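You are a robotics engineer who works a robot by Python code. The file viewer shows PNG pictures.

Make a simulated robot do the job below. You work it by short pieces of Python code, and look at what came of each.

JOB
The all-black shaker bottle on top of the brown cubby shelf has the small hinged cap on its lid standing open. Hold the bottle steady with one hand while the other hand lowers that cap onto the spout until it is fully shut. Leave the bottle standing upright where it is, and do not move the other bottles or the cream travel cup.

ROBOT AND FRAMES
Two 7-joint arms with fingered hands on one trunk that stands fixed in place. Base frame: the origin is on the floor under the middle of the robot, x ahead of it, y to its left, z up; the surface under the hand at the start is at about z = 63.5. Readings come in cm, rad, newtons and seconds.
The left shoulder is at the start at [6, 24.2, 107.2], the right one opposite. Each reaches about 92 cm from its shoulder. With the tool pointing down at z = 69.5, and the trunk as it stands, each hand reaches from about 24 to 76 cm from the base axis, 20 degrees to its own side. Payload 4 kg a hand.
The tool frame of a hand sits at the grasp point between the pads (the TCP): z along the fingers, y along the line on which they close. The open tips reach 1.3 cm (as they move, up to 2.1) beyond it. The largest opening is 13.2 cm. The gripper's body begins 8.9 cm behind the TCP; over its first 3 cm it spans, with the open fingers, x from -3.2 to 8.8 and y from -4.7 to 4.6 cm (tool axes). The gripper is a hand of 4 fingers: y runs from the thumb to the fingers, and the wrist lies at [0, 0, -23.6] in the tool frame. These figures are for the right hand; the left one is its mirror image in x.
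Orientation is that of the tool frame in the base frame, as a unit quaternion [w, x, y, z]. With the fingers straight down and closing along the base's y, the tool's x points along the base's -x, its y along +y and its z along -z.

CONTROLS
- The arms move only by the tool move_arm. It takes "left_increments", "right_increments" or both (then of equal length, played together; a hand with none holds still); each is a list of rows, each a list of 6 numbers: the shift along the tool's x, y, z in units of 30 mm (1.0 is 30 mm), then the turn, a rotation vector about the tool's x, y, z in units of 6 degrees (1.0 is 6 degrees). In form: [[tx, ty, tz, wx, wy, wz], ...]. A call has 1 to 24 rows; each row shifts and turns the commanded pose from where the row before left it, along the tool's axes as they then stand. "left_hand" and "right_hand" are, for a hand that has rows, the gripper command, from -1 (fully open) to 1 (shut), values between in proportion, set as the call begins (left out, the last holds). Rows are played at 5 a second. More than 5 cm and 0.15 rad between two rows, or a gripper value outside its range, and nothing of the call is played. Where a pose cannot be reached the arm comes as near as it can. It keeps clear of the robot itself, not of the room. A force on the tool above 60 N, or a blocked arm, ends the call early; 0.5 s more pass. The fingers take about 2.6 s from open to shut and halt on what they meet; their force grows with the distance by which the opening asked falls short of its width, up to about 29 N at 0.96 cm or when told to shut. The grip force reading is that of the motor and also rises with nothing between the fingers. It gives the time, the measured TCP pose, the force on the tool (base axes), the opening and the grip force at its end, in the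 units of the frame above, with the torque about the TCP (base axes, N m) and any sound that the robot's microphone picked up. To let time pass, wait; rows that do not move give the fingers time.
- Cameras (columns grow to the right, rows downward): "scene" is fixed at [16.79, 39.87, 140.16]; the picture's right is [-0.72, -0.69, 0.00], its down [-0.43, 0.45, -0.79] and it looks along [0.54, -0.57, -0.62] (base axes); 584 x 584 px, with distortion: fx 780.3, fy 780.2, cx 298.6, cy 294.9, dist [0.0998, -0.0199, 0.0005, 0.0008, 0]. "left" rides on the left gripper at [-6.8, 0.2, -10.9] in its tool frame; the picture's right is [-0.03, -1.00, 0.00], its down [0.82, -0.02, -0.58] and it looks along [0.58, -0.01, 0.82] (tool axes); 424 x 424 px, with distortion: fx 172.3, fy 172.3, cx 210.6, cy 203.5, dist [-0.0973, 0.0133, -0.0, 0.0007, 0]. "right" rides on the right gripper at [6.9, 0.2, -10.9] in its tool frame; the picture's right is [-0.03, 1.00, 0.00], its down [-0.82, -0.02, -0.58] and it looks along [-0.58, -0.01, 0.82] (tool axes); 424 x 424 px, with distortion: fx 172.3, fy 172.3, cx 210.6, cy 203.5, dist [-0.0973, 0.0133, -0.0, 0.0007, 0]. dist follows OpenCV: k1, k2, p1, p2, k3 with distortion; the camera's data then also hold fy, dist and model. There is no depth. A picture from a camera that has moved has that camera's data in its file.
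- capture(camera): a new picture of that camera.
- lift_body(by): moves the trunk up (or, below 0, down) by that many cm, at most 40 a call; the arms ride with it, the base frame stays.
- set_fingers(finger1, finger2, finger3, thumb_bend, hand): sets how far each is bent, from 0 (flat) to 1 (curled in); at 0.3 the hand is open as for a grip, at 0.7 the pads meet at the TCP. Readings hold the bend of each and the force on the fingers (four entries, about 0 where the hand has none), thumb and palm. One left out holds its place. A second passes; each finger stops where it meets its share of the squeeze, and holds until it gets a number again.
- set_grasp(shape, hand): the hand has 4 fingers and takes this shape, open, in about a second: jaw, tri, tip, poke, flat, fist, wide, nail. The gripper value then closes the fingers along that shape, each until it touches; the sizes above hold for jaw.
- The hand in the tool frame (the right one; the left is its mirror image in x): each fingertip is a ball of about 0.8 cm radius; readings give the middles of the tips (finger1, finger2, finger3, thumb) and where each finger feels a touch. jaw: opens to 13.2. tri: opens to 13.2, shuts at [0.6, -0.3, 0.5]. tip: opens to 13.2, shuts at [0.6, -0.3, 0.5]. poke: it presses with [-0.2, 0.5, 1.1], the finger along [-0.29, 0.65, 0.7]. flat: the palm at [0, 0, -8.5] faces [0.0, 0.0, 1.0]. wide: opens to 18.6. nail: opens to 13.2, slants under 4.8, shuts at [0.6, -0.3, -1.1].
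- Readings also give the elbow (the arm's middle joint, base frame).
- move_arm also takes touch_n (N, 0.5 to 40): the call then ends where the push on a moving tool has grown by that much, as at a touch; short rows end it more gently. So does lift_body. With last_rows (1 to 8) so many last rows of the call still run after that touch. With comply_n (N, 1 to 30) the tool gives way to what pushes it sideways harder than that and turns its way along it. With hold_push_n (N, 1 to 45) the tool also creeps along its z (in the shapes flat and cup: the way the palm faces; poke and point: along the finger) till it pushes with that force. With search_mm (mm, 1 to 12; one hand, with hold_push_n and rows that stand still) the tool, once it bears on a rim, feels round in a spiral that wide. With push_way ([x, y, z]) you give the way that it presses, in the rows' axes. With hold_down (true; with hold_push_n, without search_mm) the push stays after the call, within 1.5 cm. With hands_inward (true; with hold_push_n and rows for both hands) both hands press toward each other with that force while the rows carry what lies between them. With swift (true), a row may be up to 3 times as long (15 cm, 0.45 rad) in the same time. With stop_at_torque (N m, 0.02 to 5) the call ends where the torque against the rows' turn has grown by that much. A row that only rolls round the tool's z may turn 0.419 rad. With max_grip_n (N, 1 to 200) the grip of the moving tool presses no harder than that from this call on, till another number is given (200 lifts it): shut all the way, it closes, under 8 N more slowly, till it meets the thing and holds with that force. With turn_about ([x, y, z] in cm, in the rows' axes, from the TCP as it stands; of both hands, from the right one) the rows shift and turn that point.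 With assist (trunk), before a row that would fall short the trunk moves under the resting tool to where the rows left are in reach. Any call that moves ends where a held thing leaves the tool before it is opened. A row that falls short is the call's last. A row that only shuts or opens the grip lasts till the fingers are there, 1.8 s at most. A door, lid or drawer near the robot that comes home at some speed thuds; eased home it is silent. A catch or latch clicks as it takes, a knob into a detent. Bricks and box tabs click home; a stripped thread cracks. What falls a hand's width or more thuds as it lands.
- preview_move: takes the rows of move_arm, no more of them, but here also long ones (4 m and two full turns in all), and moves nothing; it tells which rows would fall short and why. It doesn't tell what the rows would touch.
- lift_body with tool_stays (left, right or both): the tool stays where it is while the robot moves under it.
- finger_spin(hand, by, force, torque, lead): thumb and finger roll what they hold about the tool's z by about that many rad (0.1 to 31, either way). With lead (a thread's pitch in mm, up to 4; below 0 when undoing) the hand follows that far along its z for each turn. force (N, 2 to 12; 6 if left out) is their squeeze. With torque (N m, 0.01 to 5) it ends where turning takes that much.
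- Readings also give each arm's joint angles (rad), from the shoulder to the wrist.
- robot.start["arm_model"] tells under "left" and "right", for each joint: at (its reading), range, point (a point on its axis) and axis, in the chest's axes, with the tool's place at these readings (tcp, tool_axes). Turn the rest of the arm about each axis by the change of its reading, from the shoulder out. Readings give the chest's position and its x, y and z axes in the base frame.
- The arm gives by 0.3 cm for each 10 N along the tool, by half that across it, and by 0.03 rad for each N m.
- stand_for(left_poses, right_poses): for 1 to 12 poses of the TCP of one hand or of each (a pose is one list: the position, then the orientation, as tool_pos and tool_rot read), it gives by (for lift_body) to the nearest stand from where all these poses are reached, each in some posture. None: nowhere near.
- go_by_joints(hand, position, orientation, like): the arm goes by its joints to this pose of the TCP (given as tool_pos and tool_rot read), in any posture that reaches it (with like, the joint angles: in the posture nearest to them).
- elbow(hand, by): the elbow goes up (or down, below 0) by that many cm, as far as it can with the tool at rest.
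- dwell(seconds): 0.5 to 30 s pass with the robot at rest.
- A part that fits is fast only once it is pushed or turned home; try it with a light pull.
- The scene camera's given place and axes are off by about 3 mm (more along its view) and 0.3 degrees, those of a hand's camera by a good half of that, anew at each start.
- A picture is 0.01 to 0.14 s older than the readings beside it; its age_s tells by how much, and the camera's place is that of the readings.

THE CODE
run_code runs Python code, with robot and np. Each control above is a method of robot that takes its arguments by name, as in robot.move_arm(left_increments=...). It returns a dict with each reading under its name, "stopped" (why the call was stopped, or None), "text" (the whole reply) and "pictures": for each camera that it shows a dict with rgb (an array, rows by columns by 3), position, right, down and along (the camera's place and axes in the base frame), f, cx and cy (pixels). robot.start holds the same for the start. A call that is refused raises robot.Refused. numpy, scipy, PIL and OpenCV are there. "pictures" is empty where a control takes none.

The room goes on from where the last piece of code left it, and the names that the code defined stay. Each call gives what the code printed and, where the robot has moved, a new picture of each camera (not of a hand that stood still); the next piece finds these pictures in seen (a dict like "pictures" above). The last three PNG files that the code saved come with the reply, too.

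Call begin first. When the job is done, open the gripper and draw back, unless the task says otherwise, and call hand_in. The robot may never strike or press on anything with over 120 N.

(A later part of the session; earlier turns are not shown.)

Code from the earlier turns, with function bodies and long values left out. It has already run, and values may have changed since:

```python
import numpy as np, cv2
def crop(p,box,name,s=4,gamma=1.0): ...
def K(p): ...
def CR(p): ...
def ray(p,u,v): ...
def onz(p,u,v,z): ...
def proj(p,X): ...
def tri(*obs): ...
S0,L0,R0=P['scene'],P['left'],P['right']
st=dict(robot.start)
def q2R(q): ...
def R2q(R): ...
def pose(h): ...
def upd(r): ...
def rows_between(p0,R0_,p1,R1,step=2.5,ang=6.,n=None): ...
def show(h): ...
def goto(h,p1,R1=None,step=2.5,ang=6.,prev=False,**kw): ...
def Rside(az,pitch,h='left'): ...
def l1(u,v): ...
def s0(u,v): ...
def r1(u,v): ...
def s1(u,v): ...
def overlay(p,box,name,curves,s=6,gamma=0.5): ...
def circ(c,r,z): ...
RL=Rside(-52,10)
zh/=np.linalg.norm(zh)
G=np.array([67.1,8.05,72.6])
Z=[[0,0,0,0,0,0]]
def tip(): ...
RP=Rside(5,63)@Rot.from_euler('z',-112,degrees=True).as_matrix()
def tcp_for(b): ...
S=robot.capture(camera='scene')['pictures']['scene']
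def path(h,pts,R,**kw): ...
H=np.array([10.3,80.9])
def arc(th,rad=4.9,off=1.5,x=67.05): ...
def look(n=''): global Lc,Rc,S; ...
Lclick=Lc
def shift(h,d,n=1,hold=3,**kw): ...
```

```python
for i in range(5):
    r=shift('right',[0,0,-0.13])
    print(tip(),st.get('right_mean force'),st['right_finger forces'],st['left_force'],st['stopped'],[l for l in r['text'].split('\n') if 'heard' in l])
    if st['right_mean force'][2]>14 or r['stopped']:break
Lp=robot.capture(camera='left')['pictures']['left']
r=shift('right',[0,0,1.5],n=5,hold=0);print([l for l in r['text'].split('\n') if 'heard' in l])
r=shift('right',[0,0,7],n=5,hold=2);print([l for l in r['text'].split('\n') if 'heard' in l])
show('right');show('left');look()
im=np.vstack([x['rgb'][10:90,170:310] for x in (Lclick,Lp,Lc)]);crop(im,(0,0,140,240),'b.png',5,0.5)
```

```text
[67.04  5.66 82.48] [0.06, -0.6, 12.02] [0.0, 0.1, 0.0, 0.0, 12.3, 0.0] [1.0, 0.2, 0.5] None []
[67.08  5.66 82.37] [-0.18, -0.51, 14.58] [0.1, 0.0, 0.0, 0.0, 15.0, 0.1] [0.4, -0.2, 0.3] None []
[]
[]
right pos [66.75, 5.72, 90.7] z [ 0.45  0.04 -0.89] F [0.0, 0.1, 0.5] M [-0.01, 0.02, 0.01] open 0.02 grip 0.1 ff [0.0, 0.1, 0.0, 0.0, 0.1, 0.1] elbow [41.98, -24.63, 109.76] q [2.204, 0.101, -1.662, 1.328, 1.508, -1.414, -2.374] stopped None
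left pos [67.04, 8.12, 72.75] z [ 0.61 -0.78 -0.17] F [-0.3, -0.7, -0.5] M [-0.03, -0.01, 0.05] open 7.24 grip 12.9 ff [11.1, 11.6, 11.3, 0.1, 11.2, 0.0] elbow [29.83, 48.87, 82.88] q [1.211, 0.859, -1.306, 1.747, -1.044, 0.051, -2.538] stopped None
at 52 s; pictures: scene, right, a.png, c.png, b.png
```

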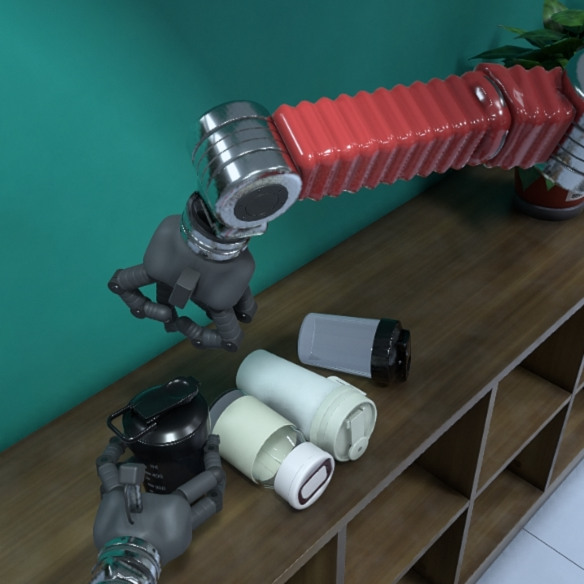

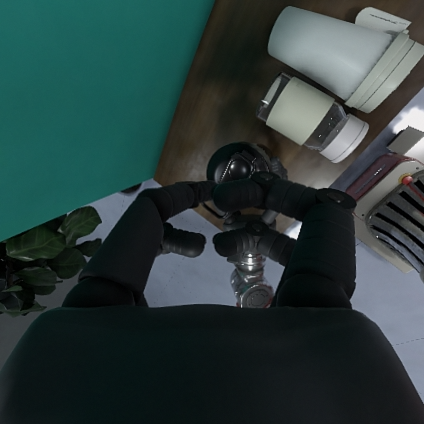

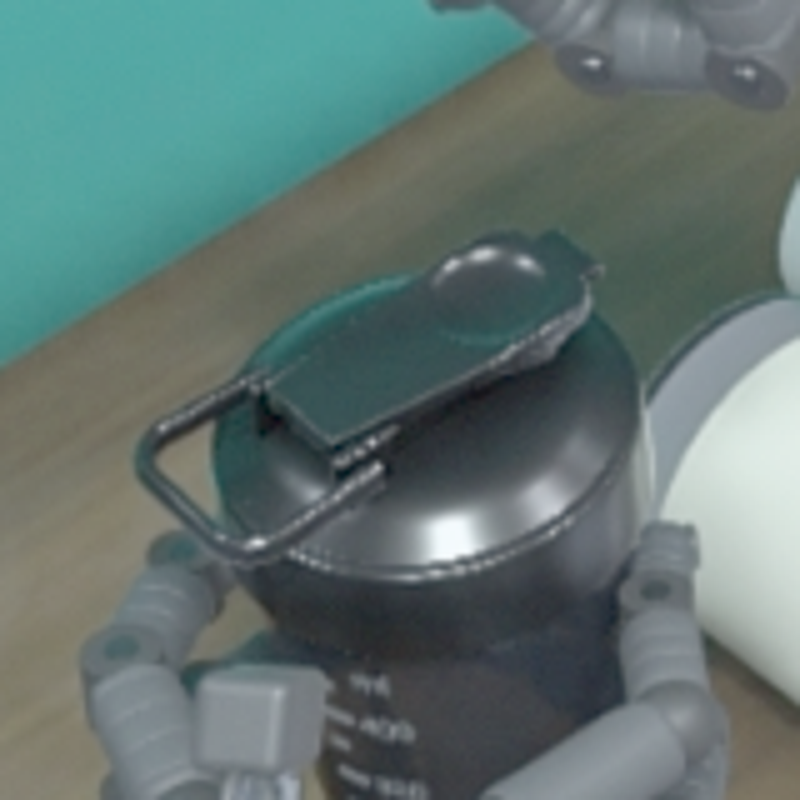

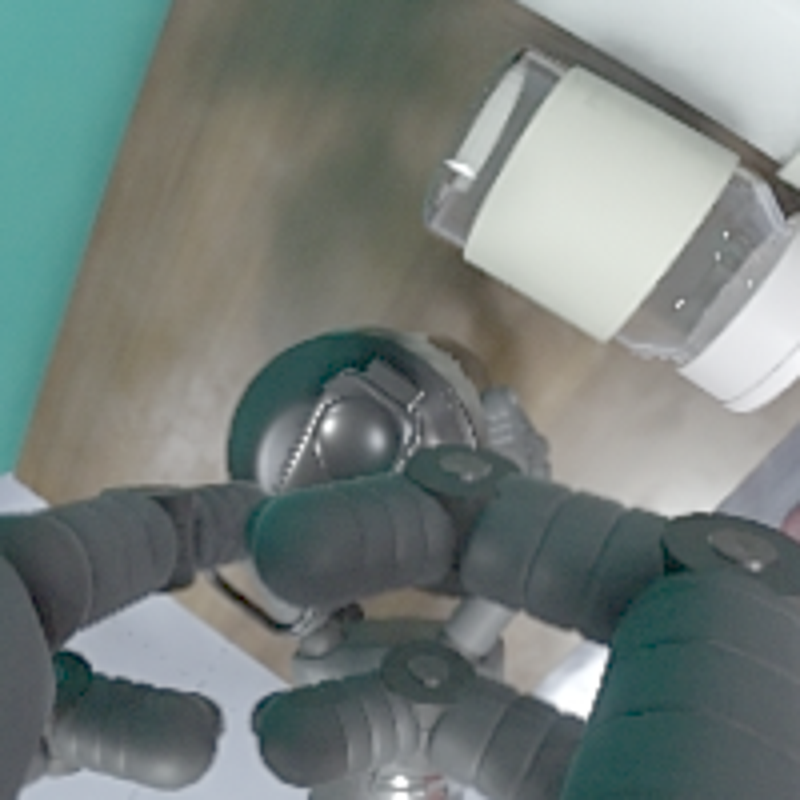

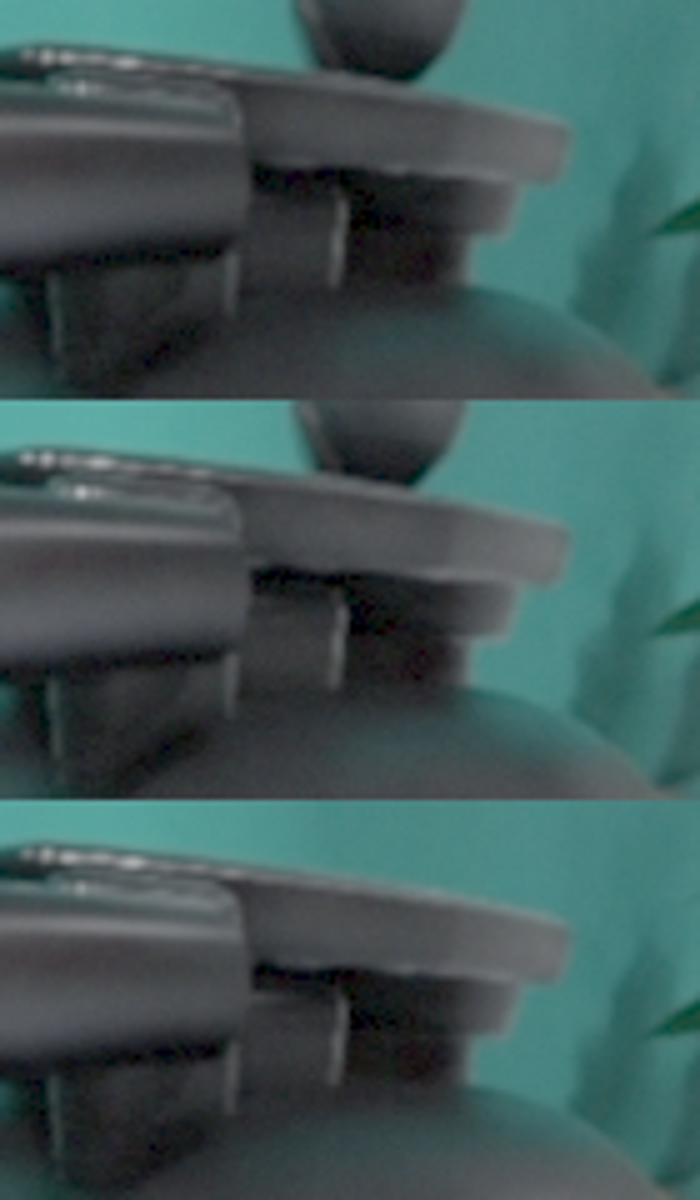

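```python
r=goto('right',[55,-14,98],RP,step=2)
r=upd(robot.move_arm(left_increments=Z*10,left_hand=-1));show('left')
print([l for l in r['text'].split('\n') if 'heard' in l])
if st['left_opening']>12.5:
    r=goto('left',G-12*zh+np.array([0,0,1.]),RL,step=1.0,touch_n=4)
Lc=robot.capture(camera='left')['pictures']['left']
crop(Lc,(130,0,290,220),'a.png',5,0.5)
```

```text
right pos [55.04, -14.06, 97.88] z [ 0.45  0.04 -0.89] F [-0.5, 0.5, 0.1] M [0.03, -0.02, -0.04] open 0.02 grip 0.1 ff [0.0, 0.0, 0.0, 0.2, 0.1, 0.0] elbow [33.59, -45.29, 112.24] q [2.372, 0.717, -1.555, 1.976, 1.653, -1.567, -2.346] stopped None
left pos [67.04, 8.13, 72.77] z [ 0.6  -0.78 -0.17] F [0.0, 0.0, -0.2] M [-0.02, 0.01, -0.04] open 13.15 grip 0.2 ff [0.0, 0.0, 0.1, 0.0, 0.0, 0.0] elbow [29.57, 49.01, 82.89] q [1.199, 0.853, -1.293, 1.742, -1.045, 0.056, -2.543] stopped None
[]
left pos [59.87, 17.37, 73.57] z [ 0.61 -0.78 -0.17] F [0.1, -0.7, 0.2] M [0.0, -0.01, 0.0] open 13.15 grip 0.1 ff [0.0, 0.1, 0.1, 0.0, 0.0, 0.1] elbow [18.97, 54.49, 82.47] q [0.744, 1.096, -0.817, 1.957, -0.915, 0.222, -2.751] stopped None
at 64 s; pictures: scene, right, left, a.png
```

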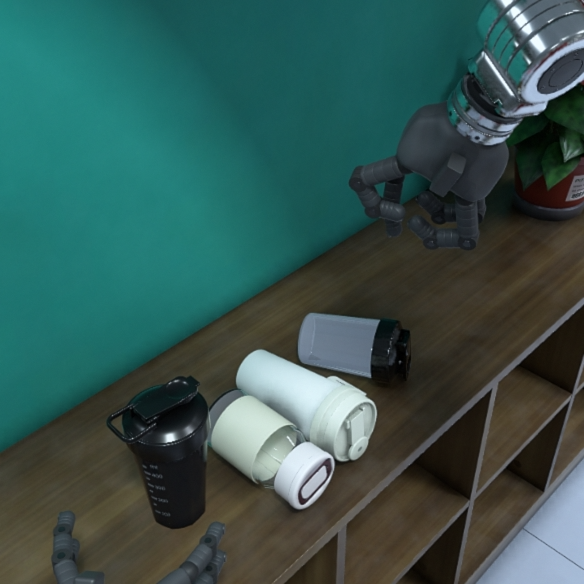

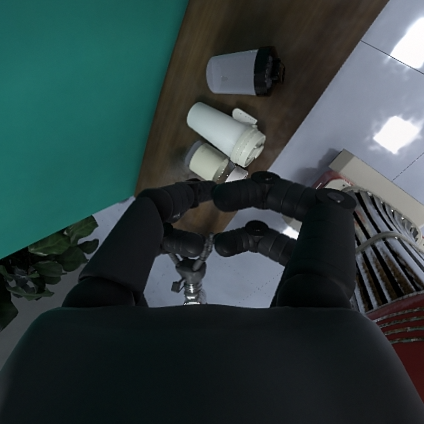

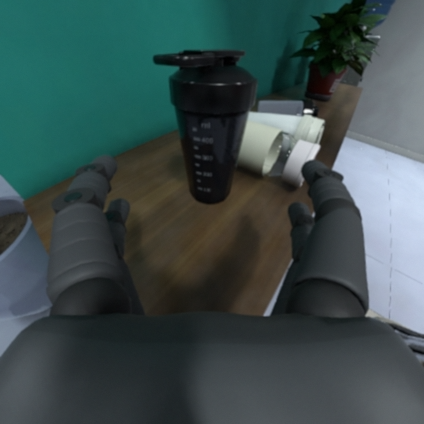

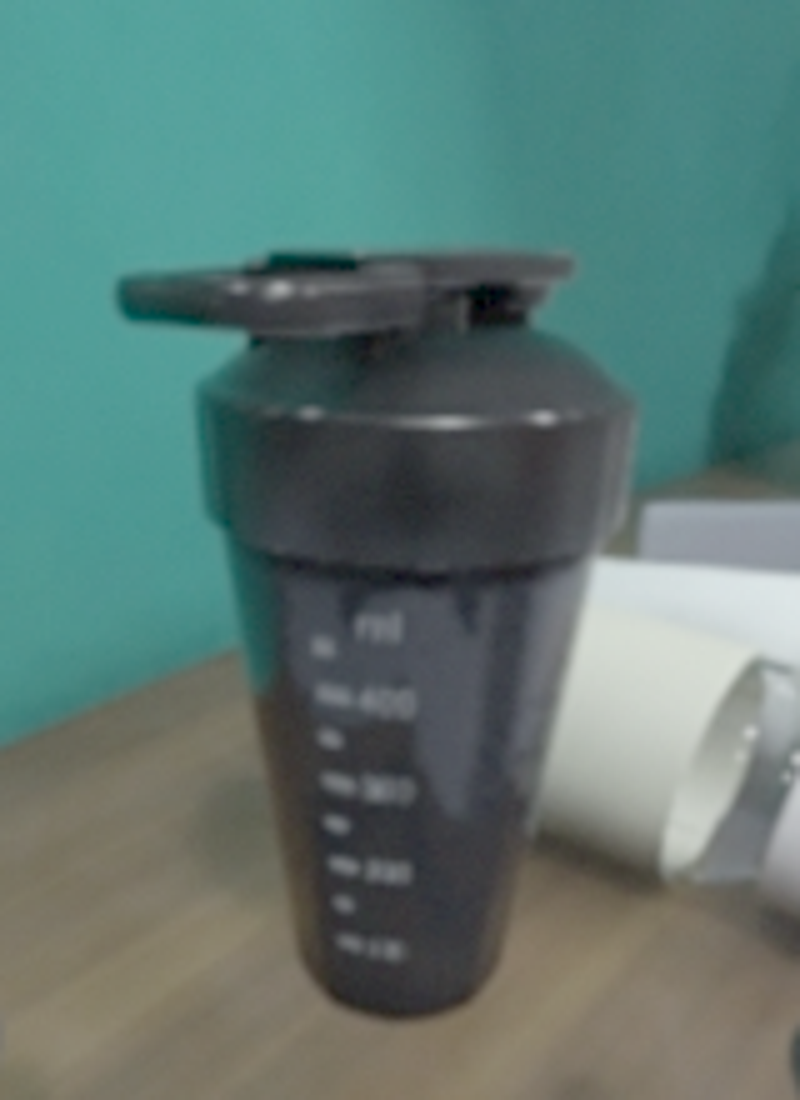

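```python
r=goto('left',[53,25,88],RL,step=2)
r=upd(robot.set_grasp(shape='jaw',hand='right'))
r=upd(robot.dwell(seconds=2));show('right');show('left')
S=robot.capture(camera='scene')['pictures']['scene']
a=S0['rgb'][290:540,90:430];b=S['rgb'][290:540,90:430]
d=np.clip(np.abs(a.astype(int)-b)*3,0,255).astype(np.uint8)
crop(np.vstack([a,b,d]),(0,0,340,750),'a.png',2,0.7)
```

```text
left pos [52.95, 24.94, 88.04] z [ 0.61 -0.77 -0.18] F [0.4, 0.0, 0.8] M [-0.01, -0.02, -0.01] open 13.15 grip 0.0 ff [0.0, 0.1, 0.0, 0.1, 0.0, 0.0] elbow [10.02, 59.23, 93.0] q [-0.143, 1.44, 0.304, 2.224, -0.696, 0.339, -2.628] stopped None
right pos [55.05, -14.03, 97.83] z [ 0.45  0.04 -0.89] F [-0.6, 0.6, -1.3] M [-0.05, 0.01, 0.02] open 13.19 grip 0.0 ff [0.0, 0.0, 0.1, 0.0, 0.0, 0.1] elbow [33.29, -45.35, 112.26] q [2.363, 0.716, -1.56, 1.977, 1.648, -1.562, -2.344] stopped None
left pos [52.98, 24.94, 88.02] z [ 0.61 -0.77 -0.18] F [0.2, -0.3, 0.2] M [-0.01, 0.0, -0.01] open 13.15 grip 0.0 ff [0.0, 0.0, 0.1, 0.0, 0.1, 0.0] elbow [10.02, 59.23, 93.0] q [-0.141, 1.44, 0.3, 2.224, -0.695, 0.339, -2.632] stopped None
at 69 s; pictures: scene, right, left, a.png
```

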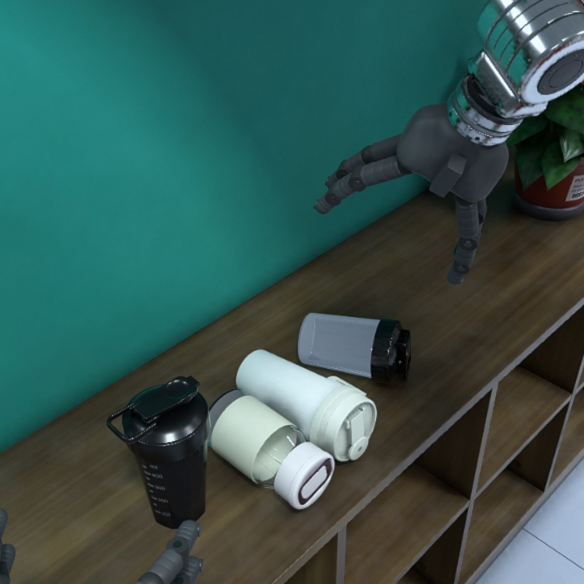

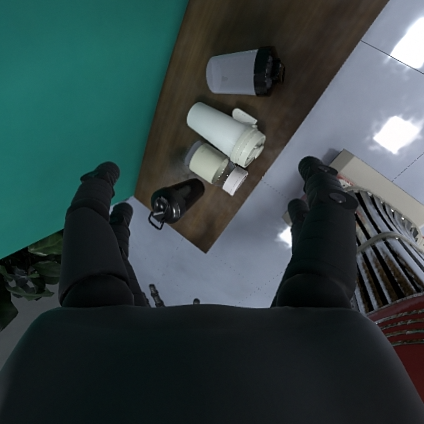

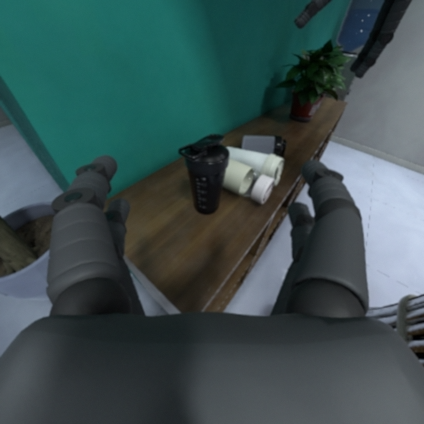

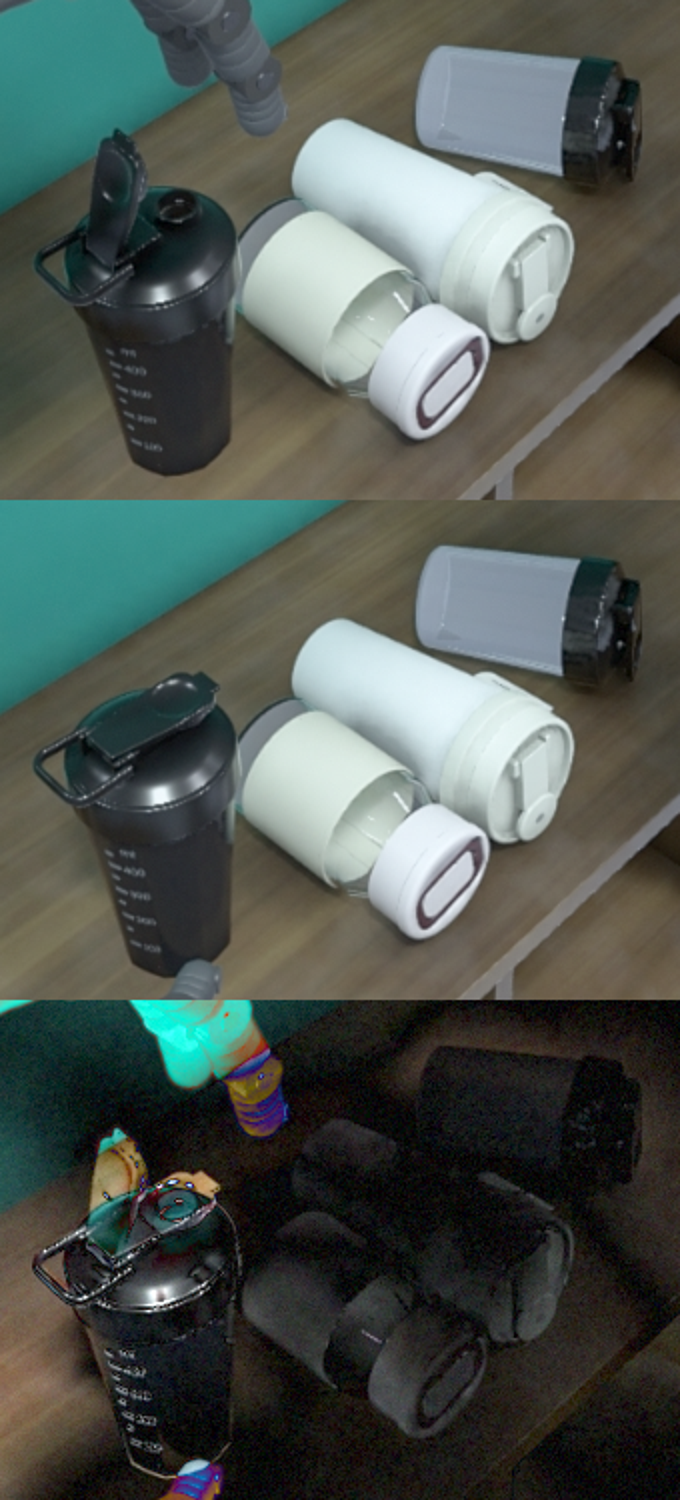

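Request:
hand_in()

```text
Handed in.
```

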